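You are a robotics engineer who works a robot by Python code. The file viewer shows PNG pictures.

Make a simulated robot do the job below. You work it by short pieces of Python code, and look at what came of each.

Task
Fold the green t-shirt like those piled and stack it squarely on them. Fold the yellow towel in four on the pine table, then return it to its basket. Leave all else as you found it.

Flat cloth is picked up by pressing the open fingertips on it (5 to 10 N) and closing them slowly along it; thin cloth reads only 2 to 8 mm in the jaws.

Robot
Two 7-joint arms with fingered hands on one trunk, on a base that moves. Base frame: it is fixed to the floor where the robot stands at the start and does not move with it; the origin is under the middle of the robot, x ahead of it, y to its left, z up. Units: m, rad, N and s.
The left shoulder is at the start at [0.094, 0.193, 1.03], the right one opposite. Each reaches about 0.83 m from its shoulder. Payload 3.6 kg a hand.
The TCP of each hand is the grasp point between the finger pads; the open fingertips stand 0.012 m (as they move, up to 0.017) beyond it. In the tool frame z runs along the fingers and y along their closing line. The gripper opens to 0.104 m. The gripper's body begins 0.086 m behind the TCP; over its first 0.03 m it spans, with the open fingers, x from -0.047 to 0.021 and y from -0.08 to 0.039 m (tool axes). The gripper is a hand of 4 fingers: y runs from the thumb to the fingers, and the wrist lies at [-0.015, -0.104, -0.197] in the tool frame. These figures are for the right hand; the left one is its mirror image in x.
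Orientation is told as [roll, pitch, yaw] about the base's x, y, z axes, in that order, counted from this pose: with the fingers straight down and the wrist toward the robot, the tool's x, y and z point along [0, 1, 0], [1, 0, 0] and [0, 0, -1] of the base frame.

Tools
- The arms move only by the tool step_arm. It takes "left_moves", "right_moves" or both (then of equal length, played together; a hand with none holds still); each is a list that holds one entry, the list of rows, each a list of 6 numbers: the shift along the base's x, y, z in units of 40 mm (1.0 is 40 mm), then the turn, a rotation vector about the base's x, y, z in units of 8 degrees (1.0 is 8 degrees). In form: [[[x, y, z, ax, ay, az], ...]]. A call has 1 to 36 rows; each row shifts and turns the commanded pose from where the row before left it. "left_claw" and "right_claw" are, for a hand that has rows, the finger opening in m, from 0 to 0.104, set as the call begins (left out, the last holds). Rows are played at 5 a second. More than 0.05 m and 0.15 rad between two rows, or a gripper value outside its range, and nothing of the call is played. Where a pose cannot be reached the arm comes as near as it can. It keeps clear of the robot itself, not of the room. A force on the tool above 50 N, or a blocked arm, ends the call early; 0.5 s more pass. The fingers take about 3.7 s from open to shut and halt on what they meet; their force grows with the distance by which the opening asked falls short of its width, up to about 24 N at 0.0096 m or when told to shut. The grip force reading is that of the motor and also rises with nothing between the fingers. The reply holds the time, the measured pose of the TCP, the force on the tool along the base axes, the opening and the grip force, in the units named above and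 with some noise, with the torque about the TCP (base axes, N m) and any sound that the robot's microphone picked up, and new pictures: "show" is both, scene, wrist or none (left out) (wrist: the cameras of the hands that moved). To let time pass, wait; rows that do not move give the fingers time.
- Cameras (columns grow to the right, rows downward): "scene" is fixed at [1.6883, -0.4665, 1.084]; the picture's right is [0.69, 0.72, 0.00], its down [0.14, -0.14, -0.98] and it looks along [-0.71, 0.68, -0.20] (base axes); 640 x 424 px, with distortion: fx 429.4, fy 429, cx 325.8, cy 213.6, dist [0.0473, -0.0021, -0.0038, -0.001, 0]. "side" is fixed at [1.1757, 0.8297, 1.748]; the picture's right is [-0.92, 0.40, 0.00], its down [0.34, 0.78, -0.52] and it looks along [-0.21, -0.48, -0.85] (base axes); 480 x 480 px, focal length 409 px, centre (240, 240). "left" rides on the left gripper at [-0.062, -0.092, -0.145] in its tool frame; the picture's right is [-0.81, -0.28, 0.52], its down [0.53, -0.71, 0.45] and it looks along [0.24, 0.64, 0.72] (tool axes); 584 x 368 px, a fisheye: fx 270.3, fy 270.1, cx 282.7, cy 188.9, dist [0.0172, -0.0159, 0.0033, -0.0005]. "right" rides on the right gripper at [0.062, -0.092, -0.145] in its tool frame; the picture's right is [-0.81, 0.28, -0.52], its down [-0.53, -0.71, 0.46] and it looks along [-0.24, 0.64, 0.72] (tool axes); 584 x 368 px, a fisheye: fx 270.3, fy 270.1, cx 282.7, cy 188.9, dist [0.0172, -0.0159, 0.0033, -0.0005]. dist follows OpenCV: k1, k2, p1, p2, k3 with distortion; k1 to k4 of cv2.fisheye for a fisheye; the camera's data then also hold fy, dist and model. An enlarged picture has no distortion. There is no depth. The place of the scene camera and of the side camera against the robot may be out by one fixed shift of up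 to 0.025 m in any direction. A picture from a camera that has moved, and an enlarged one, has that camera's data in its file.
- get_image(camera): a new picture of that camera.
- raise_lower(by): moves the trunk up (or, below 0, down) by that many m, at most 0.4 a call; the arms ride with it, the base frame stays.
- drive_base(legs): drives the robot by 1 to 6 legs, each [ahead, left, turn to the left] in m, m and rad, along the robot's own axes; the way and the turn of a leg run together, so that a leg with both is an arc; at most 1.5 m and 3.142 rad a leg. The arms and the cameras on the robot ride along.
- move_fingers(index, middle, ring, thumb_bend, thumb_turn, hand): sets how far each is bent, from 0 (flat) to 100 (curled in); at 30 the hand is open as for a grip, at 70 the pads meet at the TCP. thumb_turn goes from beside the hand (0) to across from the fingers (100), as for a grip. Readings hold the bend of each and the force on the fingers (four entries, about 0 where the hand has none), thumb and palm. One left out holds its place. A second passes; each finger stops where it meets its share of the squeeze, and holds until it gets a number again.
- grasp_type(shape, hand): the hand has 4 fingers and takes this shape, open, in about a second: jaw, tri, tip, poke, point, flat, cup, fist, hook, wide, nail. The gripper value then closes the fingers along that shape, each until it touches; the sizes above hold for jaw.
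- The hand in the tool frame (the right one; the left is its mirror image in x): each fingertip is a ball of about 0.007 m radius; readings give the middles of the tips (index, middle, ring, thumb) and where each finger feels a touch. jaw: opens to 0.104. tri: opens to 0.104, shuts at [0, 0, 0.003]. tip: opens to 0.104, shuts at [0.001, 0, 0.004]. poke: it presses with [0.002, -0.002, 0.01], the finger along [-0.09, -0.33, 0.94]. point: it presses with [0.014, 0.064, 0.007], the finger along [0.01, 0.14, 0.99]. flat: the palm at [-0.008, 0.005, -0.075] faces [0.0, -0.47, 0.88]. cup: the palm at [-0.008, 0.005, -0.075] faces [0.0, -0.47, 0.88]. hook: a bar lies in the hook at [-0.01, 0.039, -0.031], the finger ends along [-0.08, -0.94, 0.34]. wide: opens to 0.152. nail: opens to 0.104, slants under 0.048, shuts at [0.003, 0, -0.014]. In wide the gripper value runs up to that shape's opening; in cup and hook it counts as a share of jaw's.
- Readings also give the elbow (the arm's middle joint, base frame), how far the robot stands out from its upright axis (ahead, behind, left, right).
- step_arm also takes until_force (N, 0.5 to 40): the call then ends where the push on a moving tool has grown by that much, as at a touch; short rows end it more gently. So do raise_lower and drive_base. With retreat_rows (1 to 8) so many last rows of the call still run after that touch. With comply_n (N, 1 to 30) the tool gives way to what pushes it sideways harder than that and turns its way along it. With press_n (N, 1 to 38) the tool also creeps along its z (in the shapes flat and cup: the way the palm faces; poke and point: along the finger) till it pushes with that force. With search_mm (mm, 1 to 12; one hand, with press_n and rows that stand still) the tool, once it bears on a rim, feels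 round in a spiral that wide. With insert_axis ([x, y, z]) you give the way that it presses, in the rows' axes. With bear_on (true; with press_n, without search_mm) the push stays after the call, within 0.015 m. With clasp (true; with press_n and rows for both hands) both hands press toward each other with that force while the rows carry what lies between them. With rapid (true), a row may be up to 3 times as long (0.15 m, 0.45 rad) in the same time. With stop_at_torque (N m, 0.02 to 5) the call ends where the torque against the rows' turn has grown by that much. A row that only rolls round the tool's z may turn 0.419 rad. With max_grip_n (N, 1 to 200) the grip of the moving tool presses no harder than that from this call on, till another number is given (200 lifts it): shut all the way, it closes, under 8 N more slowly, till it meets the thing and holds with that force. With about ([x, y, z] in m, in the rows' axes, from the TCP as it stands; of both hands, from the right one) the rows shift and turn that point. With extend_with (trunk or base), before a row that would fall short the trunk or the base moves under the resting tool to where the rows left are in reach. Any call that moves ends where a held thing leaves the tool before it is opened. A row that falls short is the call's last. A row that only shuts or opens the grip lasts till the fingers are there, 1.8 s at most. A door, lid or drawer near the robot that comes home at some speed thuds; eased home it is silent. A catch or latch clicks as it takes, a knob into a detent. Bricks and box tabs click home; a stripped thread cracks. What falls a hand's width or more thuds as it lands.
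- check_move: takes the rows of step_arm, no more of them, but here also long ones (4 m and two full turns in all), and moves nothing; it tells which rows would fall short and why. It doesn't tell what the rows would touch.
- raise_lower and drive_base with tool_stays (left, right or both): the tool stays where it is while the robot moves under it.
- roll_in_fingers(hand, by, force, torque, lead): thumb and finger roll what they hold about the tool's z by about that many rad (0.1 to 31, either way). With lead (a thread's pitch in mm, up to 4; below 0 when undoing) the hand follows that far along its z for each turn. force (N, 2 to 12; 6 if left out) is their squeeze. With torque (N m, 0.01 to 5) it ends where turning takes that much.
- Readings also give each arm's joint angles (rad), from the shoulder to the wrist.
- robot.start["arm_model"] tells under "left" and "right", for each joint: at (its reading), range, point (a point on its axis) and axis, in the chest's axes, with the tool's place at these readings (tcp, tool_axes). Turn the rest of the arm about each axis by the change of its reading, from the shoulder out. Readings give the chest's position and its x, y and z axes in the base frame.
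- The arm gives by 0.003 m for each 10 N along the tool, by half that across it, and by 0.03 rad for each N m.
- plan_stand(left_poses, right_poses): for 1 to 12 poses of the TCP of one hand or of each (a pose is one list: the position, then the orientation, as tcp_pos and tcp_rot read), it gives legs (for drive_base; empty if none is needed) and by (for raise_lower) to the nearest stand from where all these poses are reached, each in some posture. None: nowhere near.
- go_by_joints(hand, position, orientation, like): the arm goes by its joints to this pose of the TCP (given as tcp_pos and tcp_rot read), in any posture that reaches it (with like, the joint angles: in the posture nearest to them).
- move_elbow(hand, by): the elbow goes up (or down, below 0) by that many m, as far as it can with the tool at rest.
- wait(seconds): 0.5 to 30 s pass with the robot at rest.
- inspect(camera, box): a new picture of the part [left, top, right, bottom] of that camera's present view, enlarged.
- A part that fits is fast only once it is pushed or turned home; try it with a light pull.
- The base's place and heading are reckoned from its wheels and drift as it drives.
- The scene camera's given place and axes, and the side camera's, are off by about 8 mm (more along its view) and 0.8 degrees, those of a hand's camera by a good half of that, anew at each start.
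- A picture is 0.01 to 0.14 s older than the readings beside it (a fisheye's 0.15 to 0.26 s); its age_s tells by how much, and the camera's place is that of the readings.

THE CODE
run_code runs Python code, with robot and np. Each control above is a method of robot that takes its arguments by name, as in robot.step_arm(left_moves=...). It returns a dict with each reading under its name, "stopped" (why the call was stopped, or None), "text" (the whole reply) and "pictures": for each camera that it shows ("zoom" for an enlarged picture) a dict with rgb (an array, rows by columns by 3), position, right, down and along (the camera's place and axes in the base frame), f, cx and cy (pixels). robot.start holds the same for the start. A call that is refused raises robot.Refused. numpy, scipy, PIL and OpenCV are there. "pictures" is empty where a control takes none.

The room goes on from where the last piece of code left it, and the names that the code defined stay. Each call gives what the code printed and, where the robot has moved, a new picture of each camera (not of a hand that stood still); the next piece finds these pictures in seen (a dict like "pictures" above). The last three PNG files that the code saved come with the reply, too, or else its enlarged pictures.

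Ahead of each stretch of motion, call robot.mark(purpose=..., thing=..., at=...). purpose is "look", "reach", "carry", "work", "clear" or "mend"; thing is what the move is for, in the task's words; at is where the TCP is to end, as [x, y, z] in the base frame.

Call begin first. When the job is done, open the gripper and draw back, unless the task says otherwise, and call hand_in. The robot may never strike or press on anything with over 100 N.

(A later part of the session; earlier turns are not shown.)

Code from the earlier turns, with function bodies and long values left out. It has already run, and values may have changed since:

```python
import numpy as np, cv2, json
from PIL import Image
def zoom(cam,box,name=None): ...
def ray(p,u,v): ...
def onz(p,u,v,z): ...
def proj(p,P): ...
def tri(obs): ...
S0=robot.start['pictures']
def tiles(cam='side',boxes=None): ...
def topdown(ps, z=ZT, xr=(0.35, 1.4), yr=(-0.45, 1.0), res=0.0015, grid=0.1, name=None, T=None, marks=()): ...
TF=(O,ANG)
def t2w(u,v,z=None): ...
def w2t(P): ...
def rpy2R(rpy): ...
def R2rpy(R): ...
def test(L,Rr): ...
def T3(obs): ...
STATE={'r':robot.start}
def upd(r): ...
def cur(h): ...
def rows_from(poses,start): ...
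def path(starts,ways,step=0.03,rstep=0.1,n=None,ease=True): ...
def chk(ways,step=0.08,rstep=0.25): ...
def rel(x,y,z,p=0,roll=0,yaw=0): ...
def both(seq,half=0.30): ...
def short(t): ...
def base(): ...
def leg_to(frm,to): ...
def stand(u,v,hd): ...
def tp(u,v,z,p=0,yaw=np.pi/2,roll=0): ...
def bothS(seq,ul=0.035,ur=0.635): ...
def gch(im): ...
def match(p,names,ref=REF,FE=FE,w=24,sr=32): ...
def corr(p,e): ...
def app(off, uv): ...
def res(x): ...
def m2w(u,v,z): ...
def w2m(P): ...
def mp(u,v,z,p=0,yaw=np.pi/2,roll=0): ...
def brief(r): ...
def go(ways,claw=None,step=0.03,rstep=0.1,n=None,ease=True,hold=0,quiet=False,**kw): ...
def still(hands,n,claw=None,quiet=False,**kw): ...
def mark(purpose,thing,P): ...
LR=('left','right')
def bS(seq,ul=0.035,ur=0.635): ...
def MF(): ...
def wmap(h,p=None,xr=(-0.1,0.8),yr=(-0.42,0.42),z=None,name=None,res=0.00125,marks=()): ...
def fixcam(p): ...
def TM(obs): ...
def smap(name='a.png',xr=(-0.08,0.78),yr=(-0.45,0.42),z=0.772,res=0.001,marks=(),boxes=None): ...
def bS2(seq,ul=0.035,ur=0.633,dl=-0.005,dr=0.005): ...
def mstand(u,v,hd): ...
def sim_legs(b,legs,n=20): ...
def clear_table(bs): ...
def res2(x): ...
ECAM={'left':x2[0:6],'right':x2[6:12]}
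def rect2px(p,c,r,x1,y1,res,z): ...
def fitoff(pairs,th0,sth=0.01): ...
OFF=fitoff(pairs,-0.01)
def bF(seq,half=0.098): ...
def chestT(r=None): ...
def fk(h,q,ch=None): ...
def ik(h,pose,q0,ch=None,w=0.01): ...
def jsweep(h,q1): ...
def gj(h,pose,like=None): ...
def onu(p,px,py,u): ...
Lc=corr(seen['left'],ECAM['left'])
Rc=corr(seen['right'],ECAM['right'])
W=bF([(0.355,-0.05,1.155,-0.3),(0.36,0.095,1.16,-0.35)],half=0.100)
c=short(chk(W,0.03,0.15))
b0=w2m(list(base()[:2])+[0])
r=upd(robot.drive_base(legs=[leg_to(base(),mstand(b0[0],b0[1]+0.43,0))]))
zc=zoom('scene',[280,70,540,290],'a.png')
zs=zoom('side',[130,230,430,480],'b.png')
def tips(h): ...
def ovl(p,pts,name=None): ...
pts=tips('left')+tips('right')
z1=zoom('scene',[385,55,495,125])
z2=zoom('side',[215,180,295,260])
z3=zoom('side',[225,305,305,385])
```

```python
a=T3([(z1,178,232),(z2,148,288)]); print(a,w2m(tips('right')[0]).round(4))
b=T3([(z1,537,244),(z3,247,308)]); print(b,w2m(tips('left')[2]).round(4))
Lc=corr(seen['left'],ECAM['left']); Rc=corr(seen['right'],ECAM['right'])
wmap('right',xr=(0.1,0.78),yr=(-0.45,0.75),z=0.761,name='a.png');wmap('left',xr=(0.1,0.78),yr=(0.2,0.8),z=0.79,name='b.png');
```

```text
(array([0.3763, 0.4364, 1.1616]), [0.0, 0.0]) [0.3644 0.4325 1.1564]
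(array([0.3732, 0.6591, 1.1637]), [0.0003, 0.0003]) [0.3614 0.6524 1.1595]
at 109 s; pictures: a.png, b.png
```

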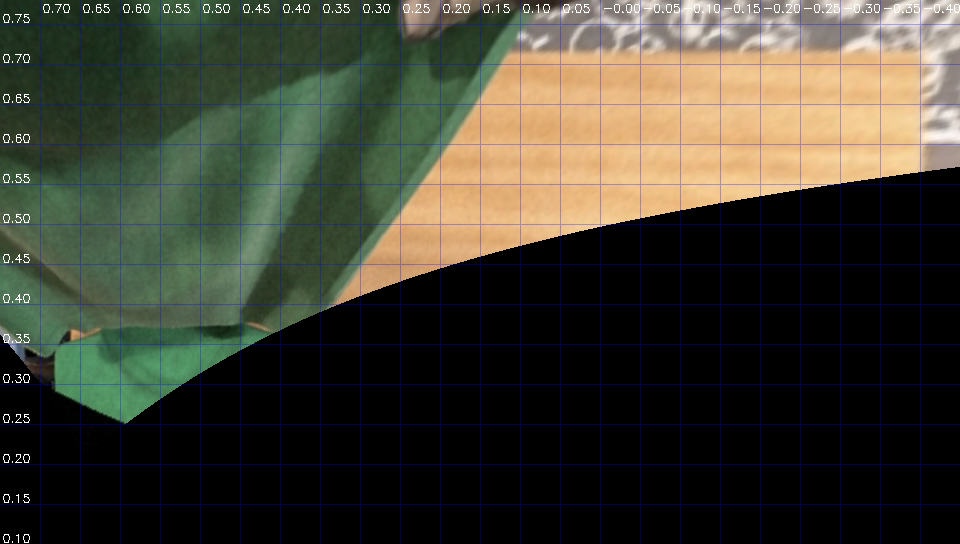

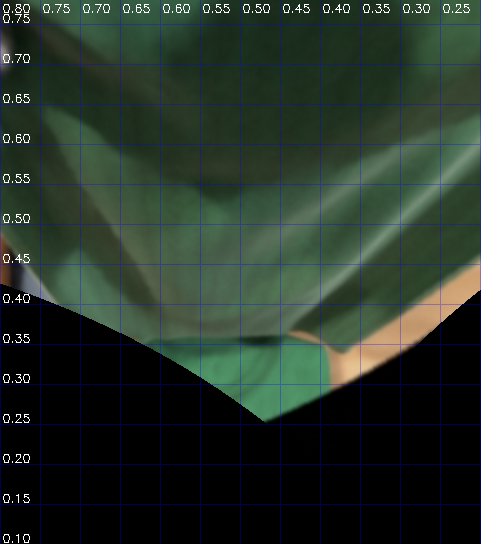

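```python
OFF=OFF-np.array([0.011,0.006,0])
VC=0.525
S_a=[(0.395,VC,1.15,-0.42),(0.408,VC,1.125,-0.45),(0.405,VC,1.095,-0.45)]
S_b=[(0.375,VC,1.08,-0.45),(0.33,VC,1.07,-0.45),(0.285,VC,1.053,-0.45),(0.215,VC,1.0,-0.45)]
S_c=[(0.145,VC,0.93,-0.45),(0.095,VC,0.868,-0.45),(0.066,VC,0.828,-0.45)]
c=short(chk(bF(S_a+S_b+S_c,half=0.1),0.03,0.15)); print(c)
if c.startswith('every'):
    mark('carry','green t-shirt',m2w(0.066,VC,0.828))
    r=go(bF(S_a,half=0.1),step=0.014)
    zc=zoom('scene',[300,90,560,300],'a.png'); zs=zoom('side',[150,250,370,470],'b.png');
```

```text
every row is in reach
t 111.6 stopped None chest [0.4166, 0.5379, 1.1737]
left M [0.4056 0.6237 1.0954] rot [0.002, -0.45, -0.272] F [0.1, 0.1, -0.3] w 0.0 g 24.0 ff [0.1, 0.0, 0.1, 0.0, 0.0, 0.1]
right M [0.4056 0.4238 1.0948] rot [0.002, -0.45, -0.272] F [1.2, -0.3, -0.5] w 0.0 g 23.8 ff [0.1, 0.0, 0.0, 0.0, 0.0, 0.0]
at 112 s; pictures: scene, right, left, side, a.png, b.png
```

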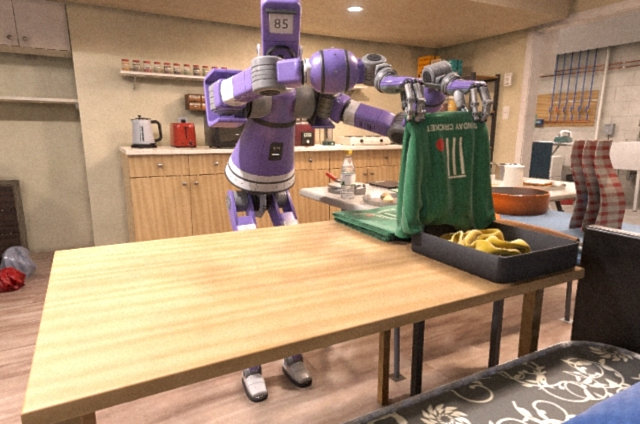

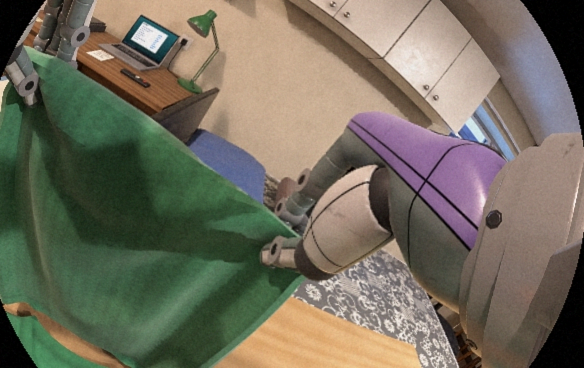

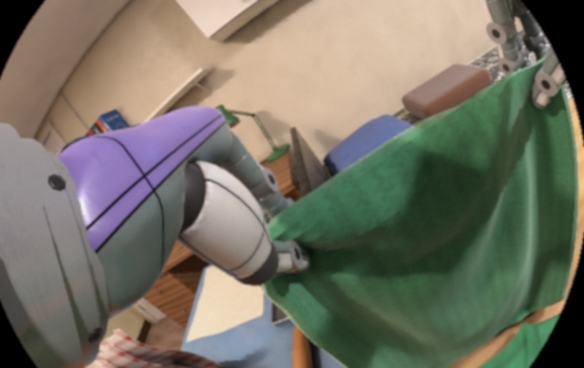

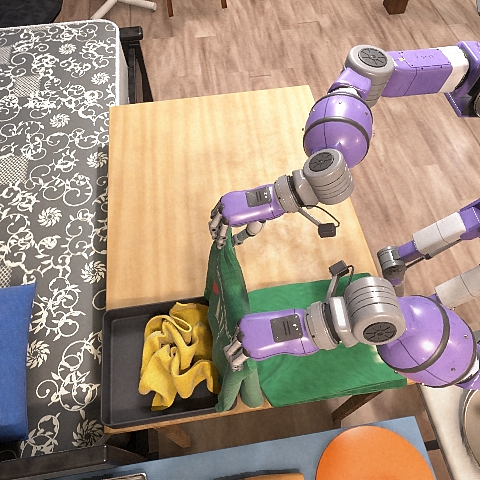

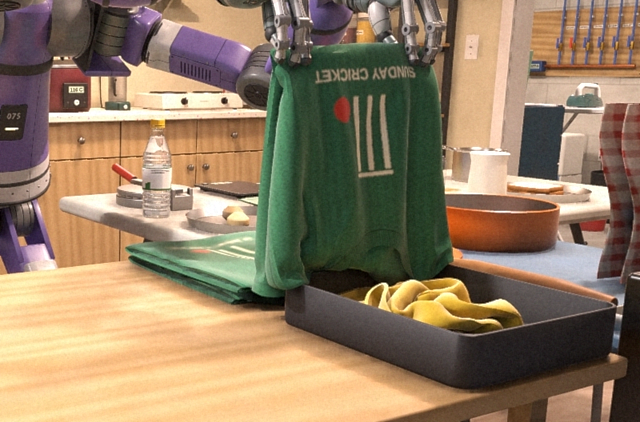

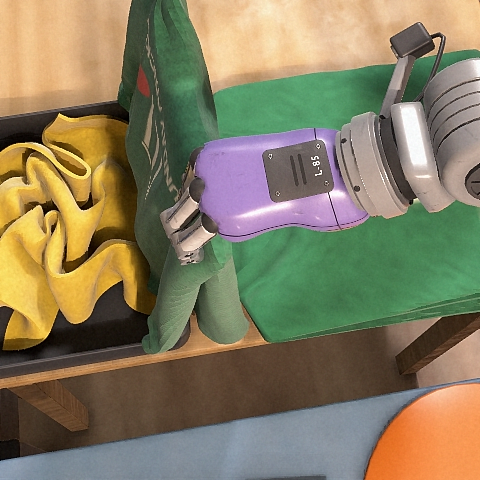

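```python
z1=zoom('scene',[395,195,505,260],'a.png'); z2=zoom('side',[190,280,280,370]); z3=zoom('side',[190,340,280,430])
Image.fromarray(np.hstack([z2['rgb'],z3['rgb']])).save('b.png')
z4=zoom('left',[420,260,584,368]); z5=zoom('right',[0,260,164,368])
Image.fromarray(np.hstack([z4['rgb'],z5['rgb']])).save('c.png')
```

```text
at 112 s; pictures: a.png, b.png, c.png
```

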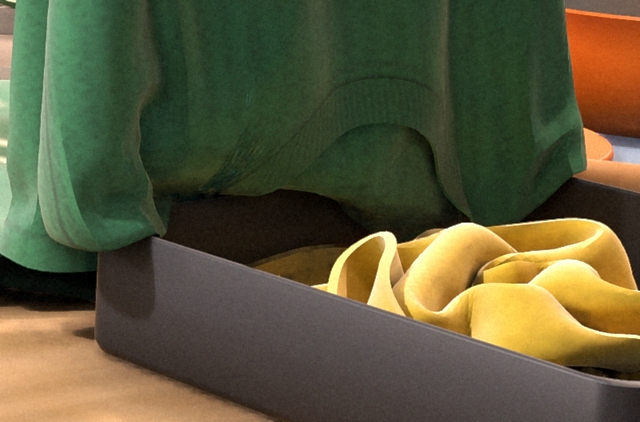

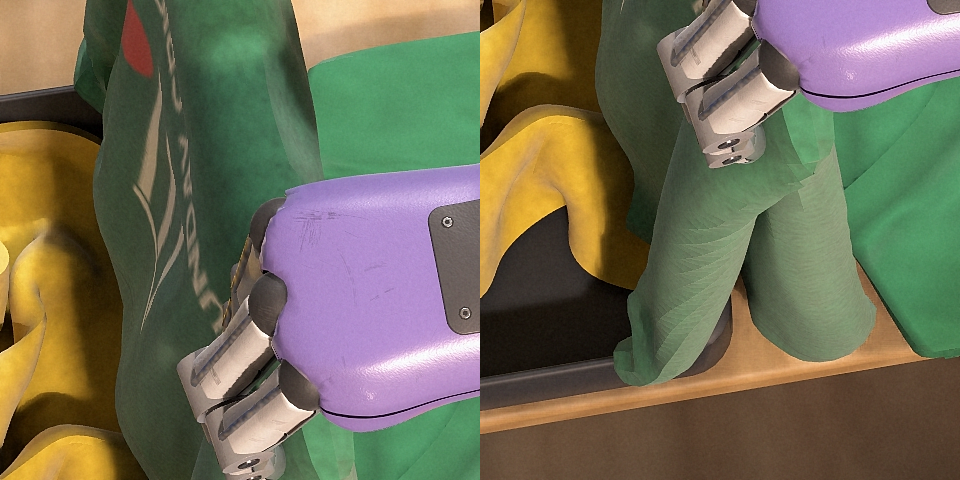

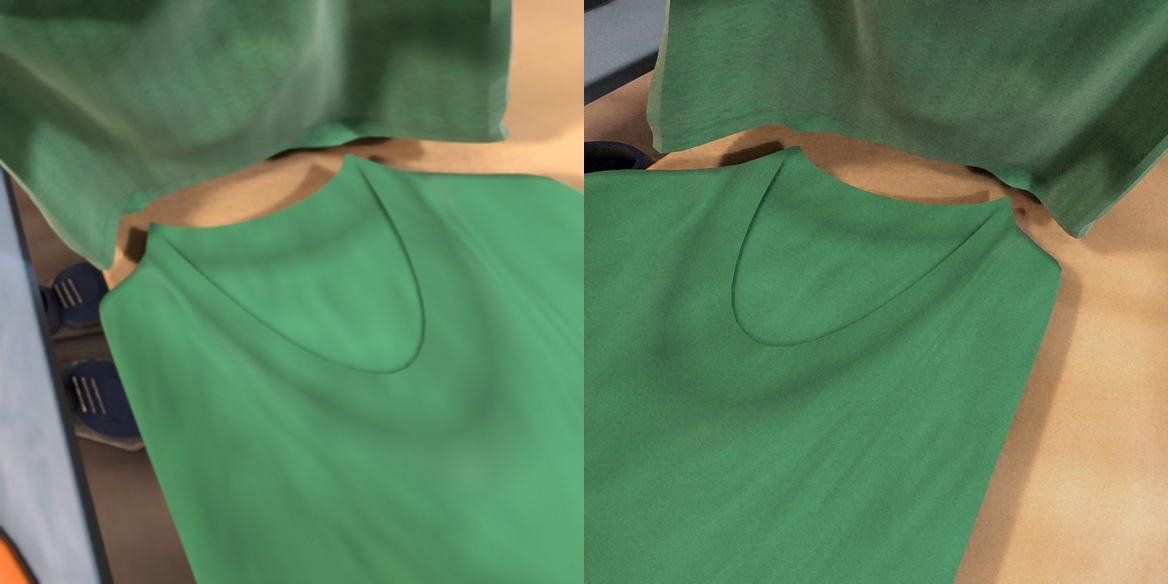

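```python
z4c=corr(z4,ECAM['left']); z5c=corr(z5,ECAM['right'])
for nm,a,b in [('hem R',(505,138),(498,237)),('hem L',(105,268),(71,152)),('pile col R',(347,155),(425,197)),('pile col L',(152,222),(212,147)),('hem mid L',(125,212),(195,125))]:
    print(nm,TM([(z4c,*a),(z5c,*b)]))
print('hem L side',w2t(onz(z3,340,360,0.80)),'sh L',w2t(onz(z3,160,384,0.82)),'sh R',w2t(onz(z2,76,75,0.82)))
```

```text
hem R (array([0.3748, 0.3897, 0.7878]), [0.0013, 0.0013])
hem L (array([0.3586, 0.6509, 0.7986]), [0.0014, 0.0014])
pile col R (array([0.389 , 0.4589, 0.777 ]), [0.0013, 0.0013])
pile col L (array([0.3799, 0.6041, 0.7856]), [0.0019, 0.0019])
hem mid L (array([0.384 , 0.6183, 0.8009]), [0.0011, 0.0011])
hem L side [0.38197598 0.66826011 0.8       ] sh L [0.45512627 0.66899431 0.82      ] sh R [0.458196   0.39512252 0.82      ]
at 112 s; pictures: none, as the robot has not moved
```

```python
S_b=[(0.395,VC,1.125,-0.45),(0.368,VC,1.128,-0.45),(0.352,VC,1.103,-0.45),(0.33,VC,1.082,-0.45),(0.285,VC,1.058,-0.45)]
r=go(bF(S_b,half=0.1),step=0.012)
z1=zoom('scene',[340,140,500,260],'a.png'); z2=zoom('side',[190,260,350,420],'b.png')
z4=zoom('left',[420,230,584,368]); z5=zoom('right',[0,230,164,368])
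Image.fromarray(np.hstack([z4['rgb'],z5['rgb']])).save('c.png')
```

```text
t 115.8 stopped None chest [0.4165, 0.538, 1.1737]
left M [0.2843 0.6253 1.0578] rot [0.002, -0.45, -0.274] F [0.3, 0.0, -0.5] w 0.0 g 24.3 ff [0.0, 0.0, 0.0, 0.0, 0.0, 0.1]
right M [0.284  0.4251 1.0582] rot [0.002, -0.45, -0.274] F [0.8, -0.2, -0.3] w 0.0 g 23.9 ff [0.0, 0.0, 0.0, 0.0, 0.0, 0.0]
at 116 s; pictures: scene, right, left, side, a.png, b.png, c.png
```

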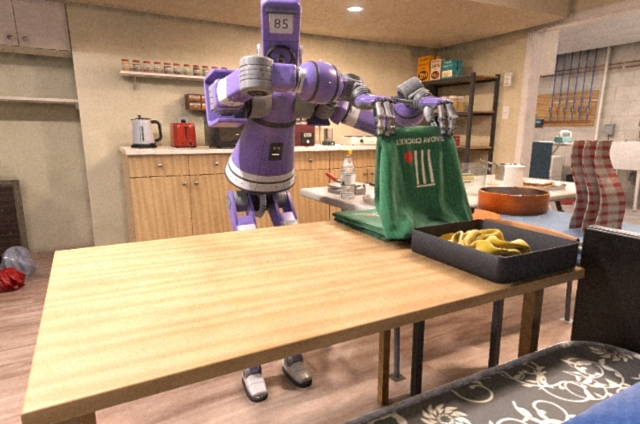

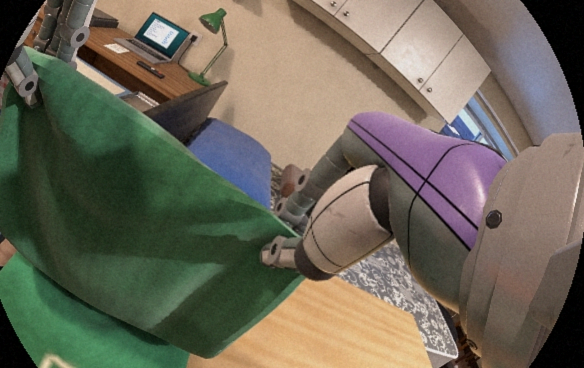

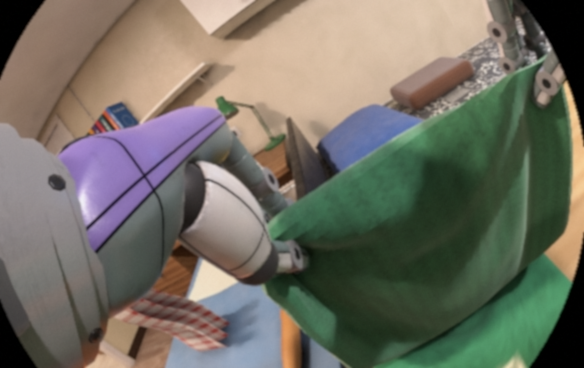

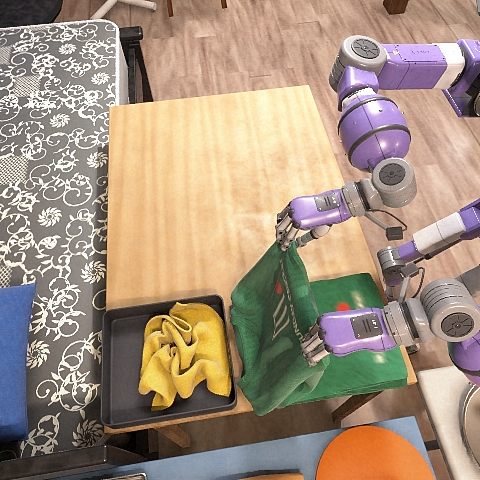

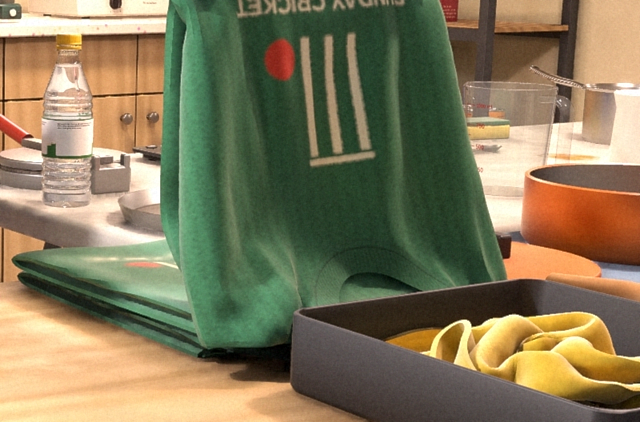

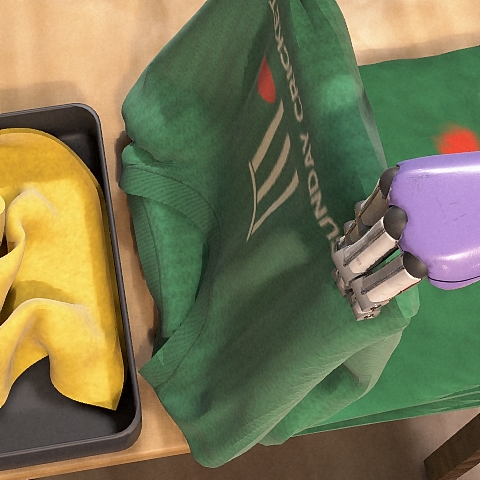

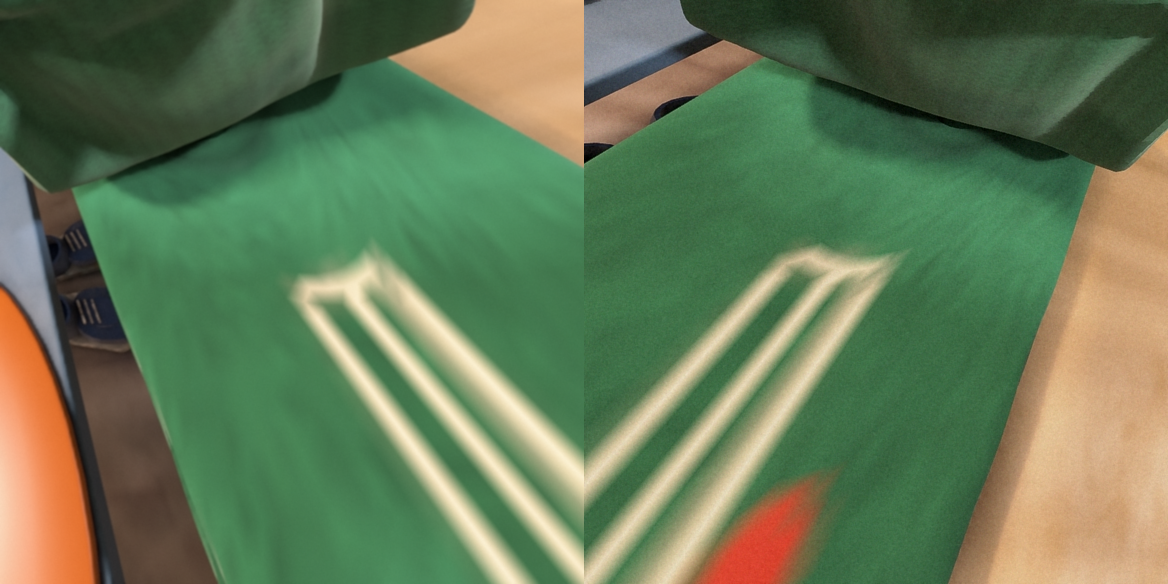

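```python
S_c=[(0.215,VC,1.008,-0.45),(0.145,VC,0.94,-0.45),(0.097,VC,0.875,-0.45),(0.07,VC,0.832,-0.45)]
c=short(chk(bF(S_c,half=0.1),0.02,0.15)); print(c); assert c.startswith('every')
r=go(bF(S_c,half=0.1),step=0.015); print(w2m(r['left_elbow']))
z1=zoom('scene',[300,150,460,260],'a.png'); smap('b.png',xr=(-0.08,0.5),yr=(0.25,0.8),z=0.815,boxes=[[200,230,430,460]]);
```

```text
every row is in reach
t 121.5 stopped None chest [0.4163, 0.5379, 1.1749]
left M [0.0706 0.6246 0.8325] rot [0.0, -0.45, -0.274] F [1.0, 0.1, 0.0] w 0.0 g 23.7 ff [0.0, 0.1, 0.1, 0.1, 0.0, 0.0]
right M [0.0706 0.4253 0.8324] rot [-0.005, -0.45, -0.269] F [1.4, -0.3, 0.4] w 0.0 g 23.9 ff [0.1, 0.1, 0.0, 0.0, 0.0, 0.0]
[-0.38802729  0.69392019  0.988     ]
at 122 s; pictures: scene, right, left, side, a.png, b.png
```

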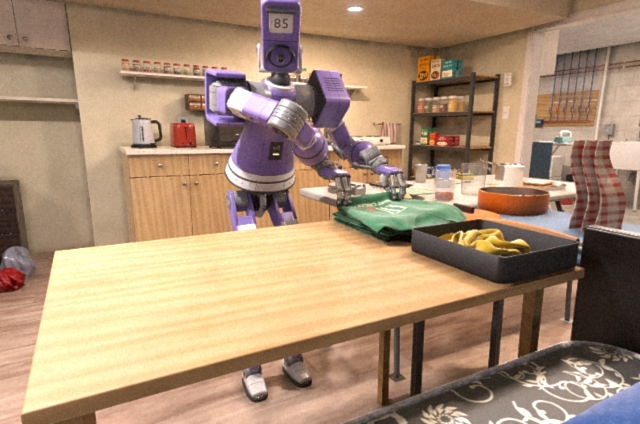

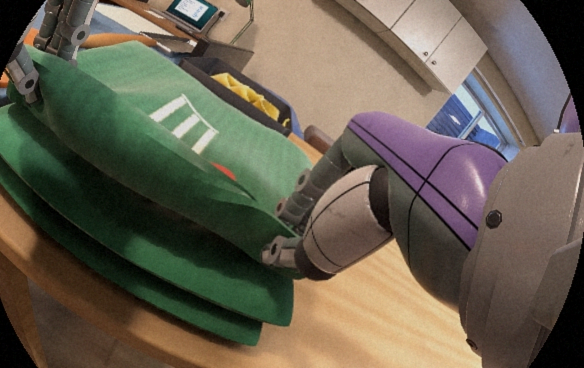

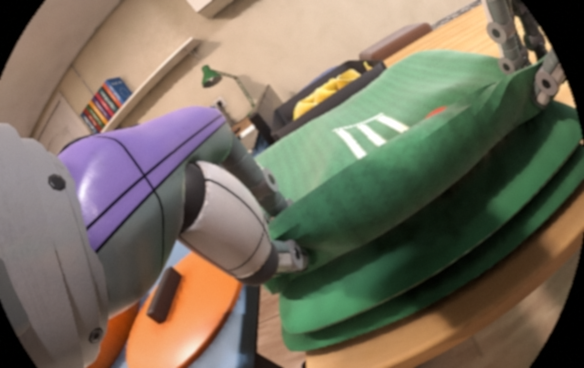

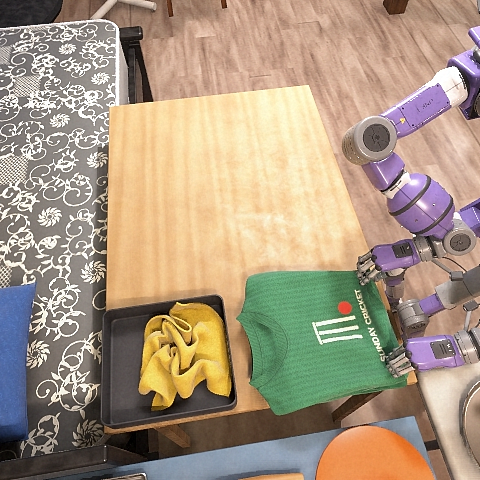

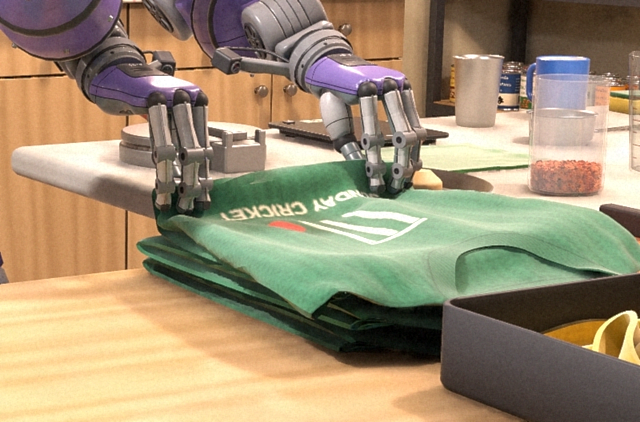

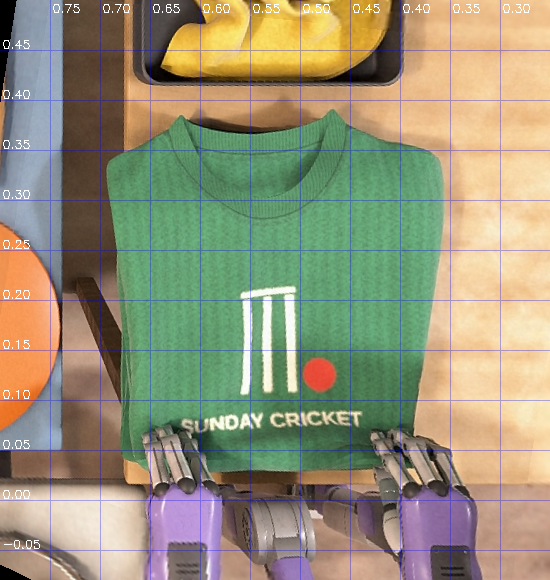

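```python
print(STATE['r']['text'])
zoom('scene',[280,110,440,230],'a.png'); zoom('scene',[150,220,450,424],'b.png'); zoom('side',[360,250,480,480],'c.png');
```

```text
t: 121.5
left_tcp_pos: [0.799, 0.7595, 0.8325]
left_tcp_rot: [0.0, -0.45, -0.274]
left_wrist_force: [1.0, 0.1, 0.0]
left_torque: [-0.01, 0.04, -0.08]
left_grip_width: 0.0
left_grasp_force: 23.7
left_shape: jaw
left_bend: [70.0, 70.0, 71.0, 64.0, 100.0]
left_finger forces: [0.0, 0.1, 0.1, 0.1, 0.0, 0.0]
left_fingertips: [[-0.0061, 0.003, 0.0042], [0.0132, 0.0034, 0.0056], [0.028, 0.0019, 0.001], [0.0009, -0.0171, 0.004]]
left_joint angles: [-0.379, 0.639, 0.363, 2.414, 0.229, -0.532, 0.515]
left_elbow: [0.372, 0.951, 0.988]
right_tcp_pos: [0.7451, 0.5658, 0.8324]
right_tcp_rot: [-0.005, -0.45, -0.269]
right_wrist_force: [1.4, -0.3, 0.4]
right_torque: [0.01, 0.16, 0.04]
right_grip_width: 0.0
right_grasp_force: 23.9
right_shape: jaw
right_bend: [68.0, 70.0, 72.0, 65.0, 100.0]
right_finger forces: [0.1, 0.1, 0.0, 0.0, 0.0, 0.0]
right_fingertips: [[0.0067, 0.0048, 0.0048], [-0.0098, 0.0025, 0.006], [-0.0281, -0.0007, 0.0004], [0.0038, -0.0164, 0.0037]]
right_joint angles: [1.881, -0.258, -2.196, 2.007, -2.712, 2.007, -0.728]
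right_elbow: [0.687, 0.37, 1.094]
left joints allow a turn about the tool's z of: [0.698, -0.524]
right joints allow a turn about the tool's z of: [0.349, -0.698]
the left forearm leant on something, up to 7 N
trunk travel left (down, up): [-0.398, 0.139]
robot x, y, heading: [0.3628, 0.552, -0.267]
stands out: [0.42, 0.26, 0.46, 0.26]
chest position: [0.4163, 0.5379, 1.1749]
chest axes: [[0.8488, -0.2321, -0.475], [0.2638, 0.9646, 0.0], [0.4582, -0.1253, 0.88]]
at 123 s; pictures: a.png, b.png, c.png
```

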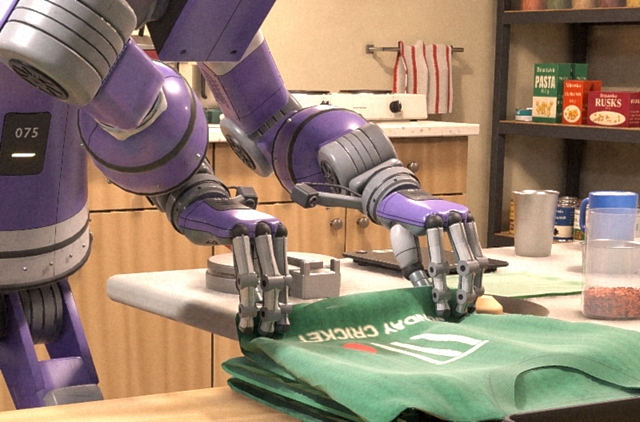

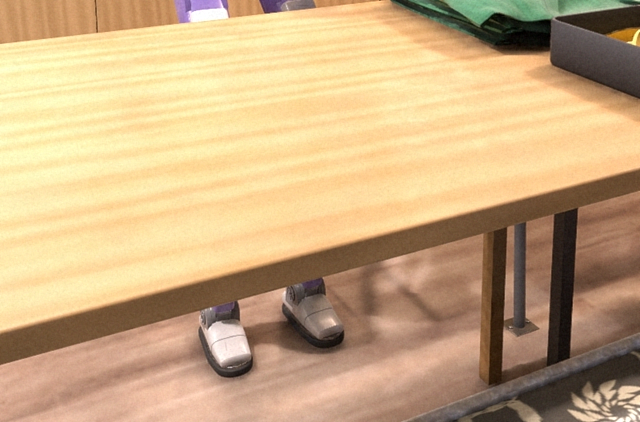

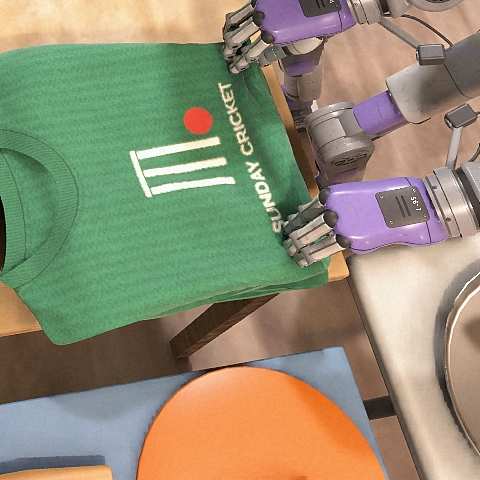

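```python
zoom('scene',[290,165,400,225],'a.png'); zoom('scene',[330,300,480,424],'b.png'); zoom('side',[380,130,480,380],'c.png');
```

```text
at 123 s; pictures: a.png, b.png, c.png
```

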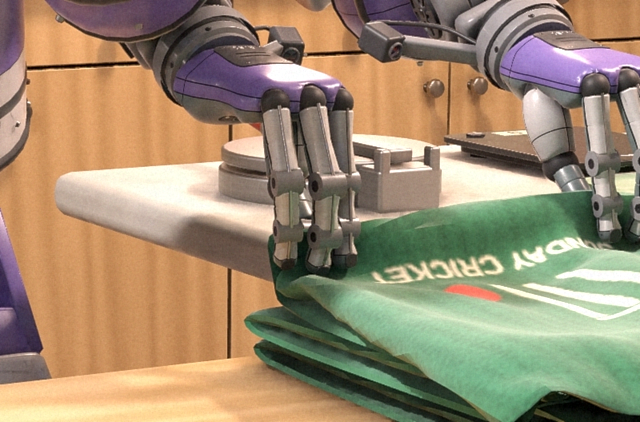

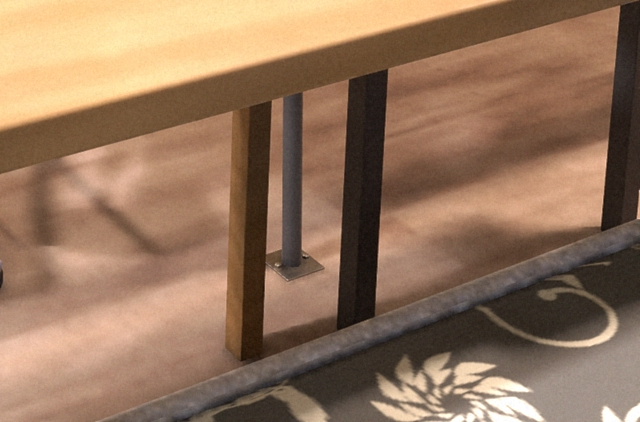

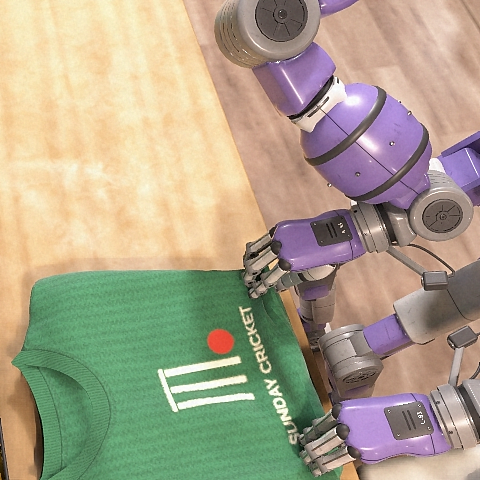

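```python
W=bF([(0.066,VC,0.826,-0.45)],half=0.1)
W2=bF([(0.066,VC,0.826,-0.45),(0.057,VC,0.85,-0.38),(0.062,VC,0.885,-0.25),(0.14,VC-0.01,0.98,-0.1)],half=0.1)
c=short(chk(W2,0.015,0.1)); print(c)
if c.startswith('every'):
    mark('clear','green t-shirt',m2w(0.14,VC,0.98))
    r=go(W,claw=0.04,step=0.006,ease=False,hold=5,quiet=True)
    r=go({h:W2[h][1:] for h in LR},step=0.016); print(w2m(r['left_elbow'])); print(r['text'][-600:])
    z1=zoom('scene',[320,170,480,260],'a.png'); smap('b.png',xr=(-0.08,0.5),yr=(0.25,0.8),z=0.815,boxes=[[200,230,430,460]]);
```

```text
left hand would fall short: row 3, 4, 5, 6, 7, 8 (row 3: joint 4 at its end (1 is at the shoulder); short by 0.007 m and 0.017 rad; another posture of the arm reaches the
at 123 s; pictures: scene, side
```

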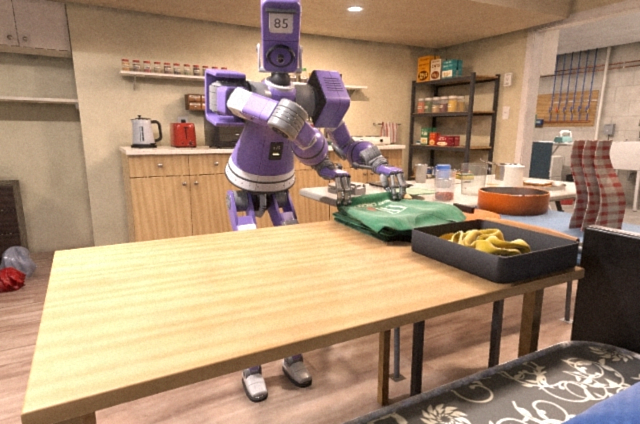

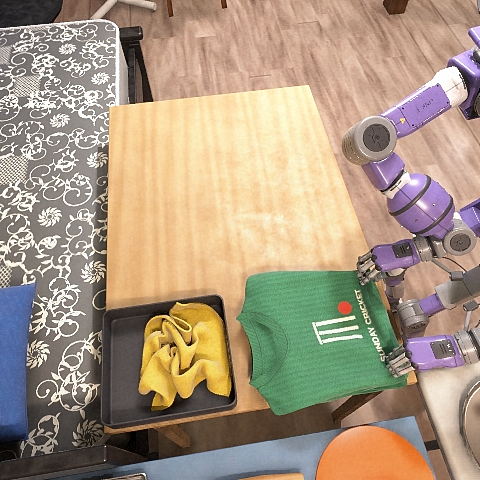

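```python
for seq in ([(0.066,VC,0.826,-0.45),(0.062,VC,0.842,-0.25),(0.062,VC,0.865,-0.05),(0.08,VC,0.90,0.05),(0.16,VC-0.02,0.97,0)],
            [(0.066,VC,0.826,-0.45),(0.066,VC,0.842,-0.25),(0.072,VC,0.865,-0.05),(0.10,VC,0.90,0.05),(0.18,VC-0.02,0.97,0)],
            [(0.066,VC,0.826,-0.45),(0.062,VC,0.838,-0.3)],
            [(0.066,VC,0.826,-0.45),(0.056,VC,0.842,-0.15)]):
    print(short(chk(bF(seq,half=0.1),0.015,0.1)))
```

```text
every row is in reach
every row is in reach
every row is in reach
every row is in reach
at 123 s; pictures: scene, side
```

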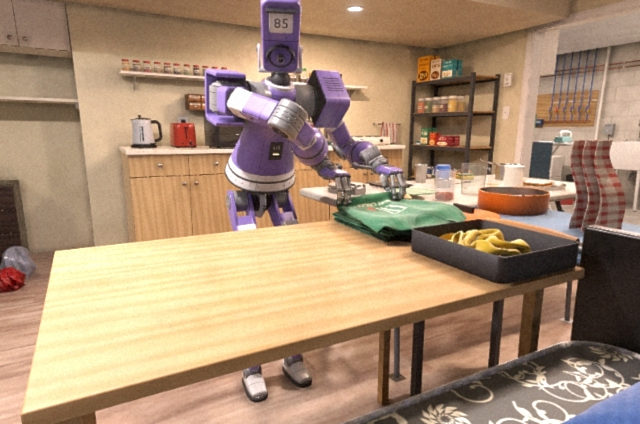

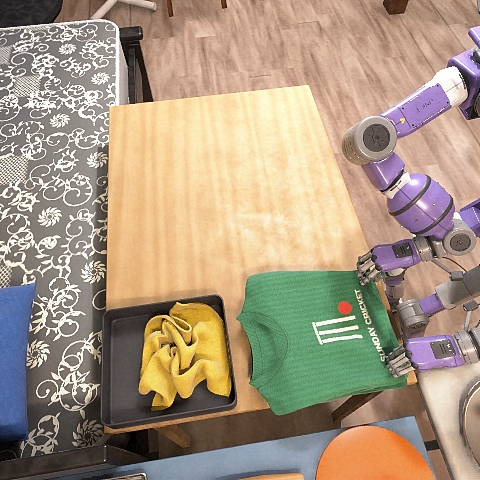

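```python
seq=[(0.056,VC,0.842,-0.2),(0.052,VC,0.865,0.0),(0.07,VC,0.90,0.08),(0.16,VC-0.02,0.97,0)]
c=short(chk(bF([(0.066,VC,0.828,-0.42)]+seq,half=0.1),0.012,0.08)); print(c); assert c.startswith('every')
mark('clear','green t-shirt',m2w(0.16,VC-0.02,0.97))
r=go(bF([(0.066,VC,0.828,-0.42)],half=0.1),claw=0.045,step=0.006,ease=False,hold=6,quiet=True); print(r['text'][-500:])
r=go(bF(seq,half=0.1),step=0.014,rstep=0.07); print(w2m(r['left_elbow'])); print(r['text'][-500:])
z1=zoom('scene',[320,170,480,260],'a.png'); smap('b.png',xr=(-0.08,0.5),yr=(0.25,0.8),z=0.815,boxes=[[200,230,430,460]]);
```

```text
every row is in reach
3]]
right_joint angles: [1.847, -0.229, -2.169, 2.016, -2.738, 2.009, -0.759]
right_elbow: [0.685, 0.363, 1.083]
left joints allow a turn about the tool's z of: [0.698, -0.524]
right joints allow a turn about the tool's z of: [0.349, -0.698]
trunk travel left (down, up): [-0.398, 0.139]
robot x, y, heading: [0.3628, 0.552, -0.267]
stands out: [0.43, 0.26, 0.46, 0.26]
chest position: [0.4164, 0.5379, 1.1739]
chest axes: [[0.8482, -0.232, -0.4761], [0.2638, 0.9646, 0.0], [0.4593, -0.1256, 0.8794]]
t 129.2 stopped None chest [0.4164, 0.5379, 1.1739]
left M [0.1601 0.6045 0.9703] rot [-0.003, 0.002, -0.274] F [-0.1, 0.1, 0.4] w 0.0452 g 0.1 ff [0.0, 0.1, 0.0, 0.1, 0.0, 0.0]
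right M [0.1597 0.4049 0.9699] rot [-0.002, 0.004, -0.272] F [0.9, 0.1, 0.3] w 0.0456 g 0.1 ff [0.1, 0.0, 0.1, 0.0, 0.0, 0.0]
[-0.15939251  0.80388087  1.21      ]
 0.003]]
right_joint angles: [2.11, 0.145, -1.6, 1.937, -2.166, 1.677, -1.368]
right_elbow: [0.68, 0.249, 1.177]
left joints allow a turn about the tool's z of: [3.665, -2.269]
right joints allow a turn about the tool's z of: [1.92, -1.222]
trunk travel left (down, up): [-0.398, 0.139]
robot x, y, heading: [0.3628, 0.552, -0.267]
stands out: [0.52, 0.26, 0.57, 0.27]
chest position: [0.4164, 0.5379, 1.1739]
chest axes: [[0.8482, -0.2319, -0.4762], [0.2638, 0.9646, 0.0], [0.4593, -0.1256, 0.8794]]
at 129 s; pictures: scene, right, left, side, a.png, b.png
```

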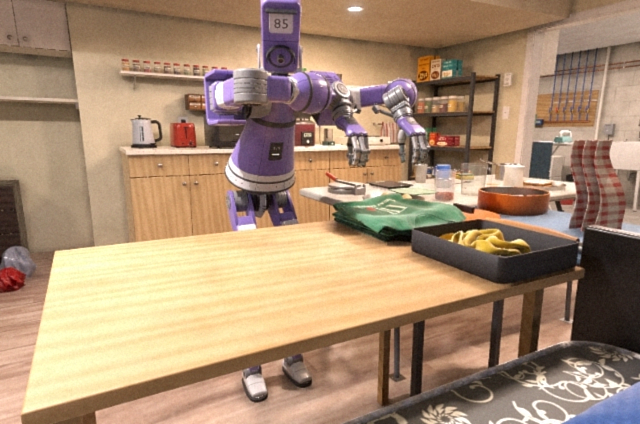

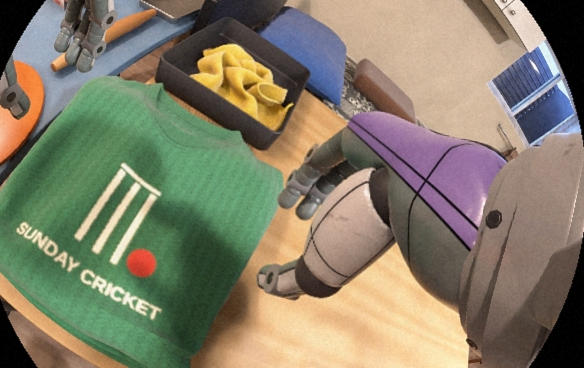

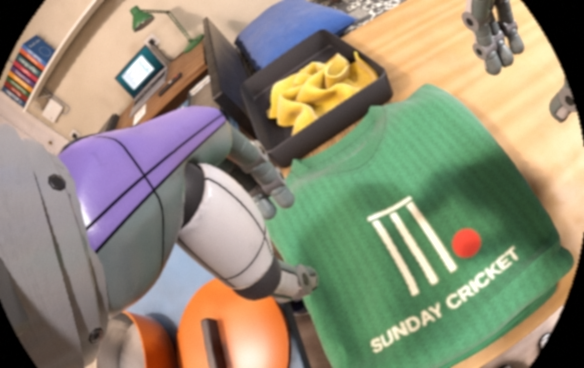

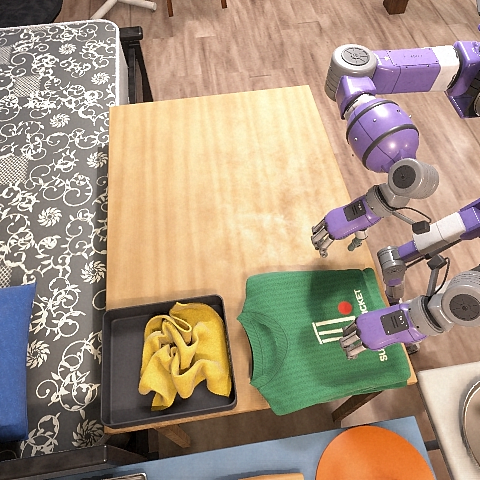

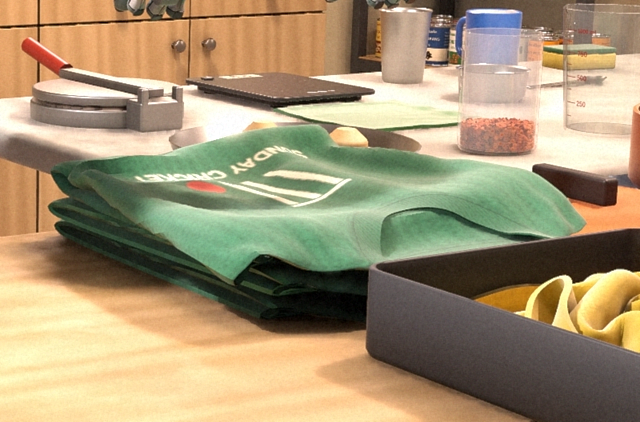

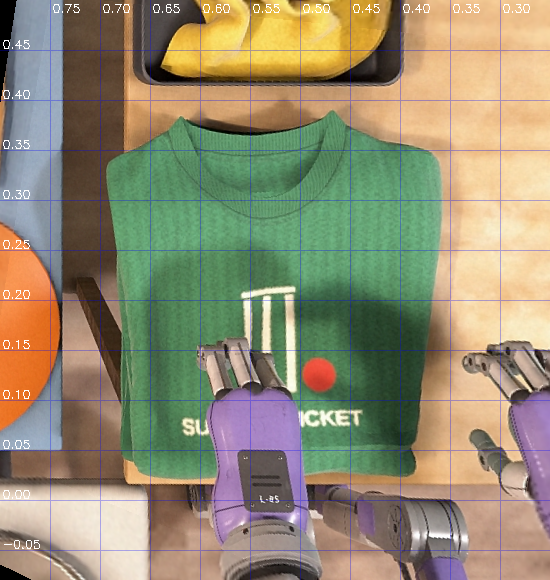

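```python
a=zoom('left',[400,230,584,368]); b=zoom('right',[0,220,160,368])
Image.fromarray(np.hstack([a['rgb'],b['rgb']])).save('a.png')
zoom('scene',[200,170,420,424],'b.png'); zoom('scene',[0,180,140,424],'c.png');
for P in [(-0.5,0.5),(-0.8,0.5),(-1.2,0.4),(-0.5,0.8),(-0.3,0.6),(-0.8,0.0),(0,0.6)]:
    W=t2w(P[0],P[1],0.03); print(P,proj(S0['scene'],W).round(0),proj(S0['side'],W).round(0))
```

```text
(-0.5, 0.5) [[297. 346.]] [[450. 361.]]
(-0.8, 0.5) [[274. 322.]] [[517. 350.]]
(-1.2, 0.4) [[234. 300.]] [[590. 314.]]
(-0.5, 0.8) [[349. 332.]] [[483. 440.]]
(-0.3, 0.6) [[335. 359.]] [[413. 394.]]
(-0.8, 0.0) [[178. 344.]] [[465. 249.]]
(0, 0.6) [[373. 395.]] [[341. 406.]]
at 129 s; pictures: a.png, b.png, c.png
```

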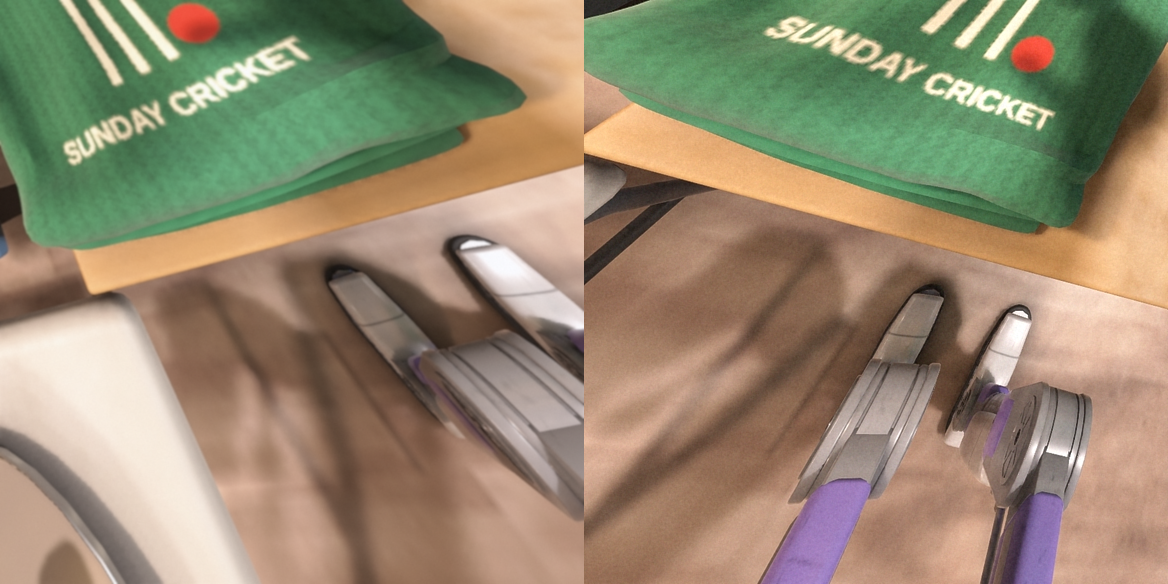

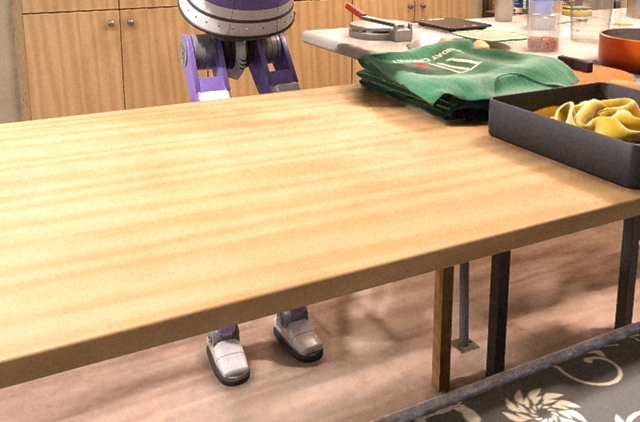

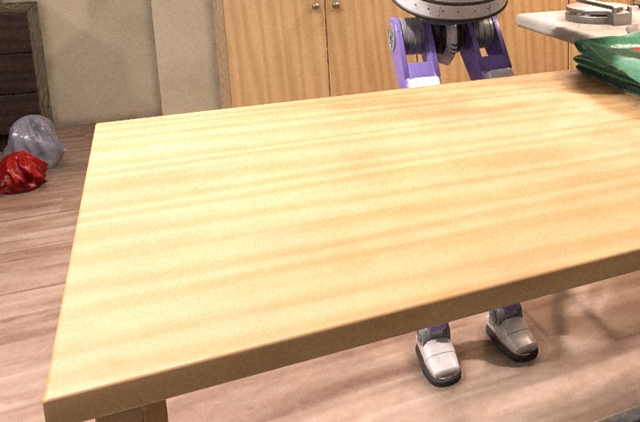

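```python
zc=zoom('scene',[325,180,475,250]); zs=zoom('side',[220,250,420,430]); zr=zoom('right',[30,50,310,260]); zl=zoom('left',[240,60,584,368])
Image.fromarray(np.hstack([zc['rgb'],zs['rgb'][:zc['rgb'].shape[0]]])).save('a.png')
Image.fromarray(np.hstack([zl['rgb'],zr['rgb']])).save('b.png')
zoom('scene',[355,205,425,250],'c.png');
print(zc['rgb'].shape,zl['rgb'].shape)
```

```text
(422, 640, 3) (584, 584, 3)
at 129 s; pictures: a.png, b.png, c.png
```

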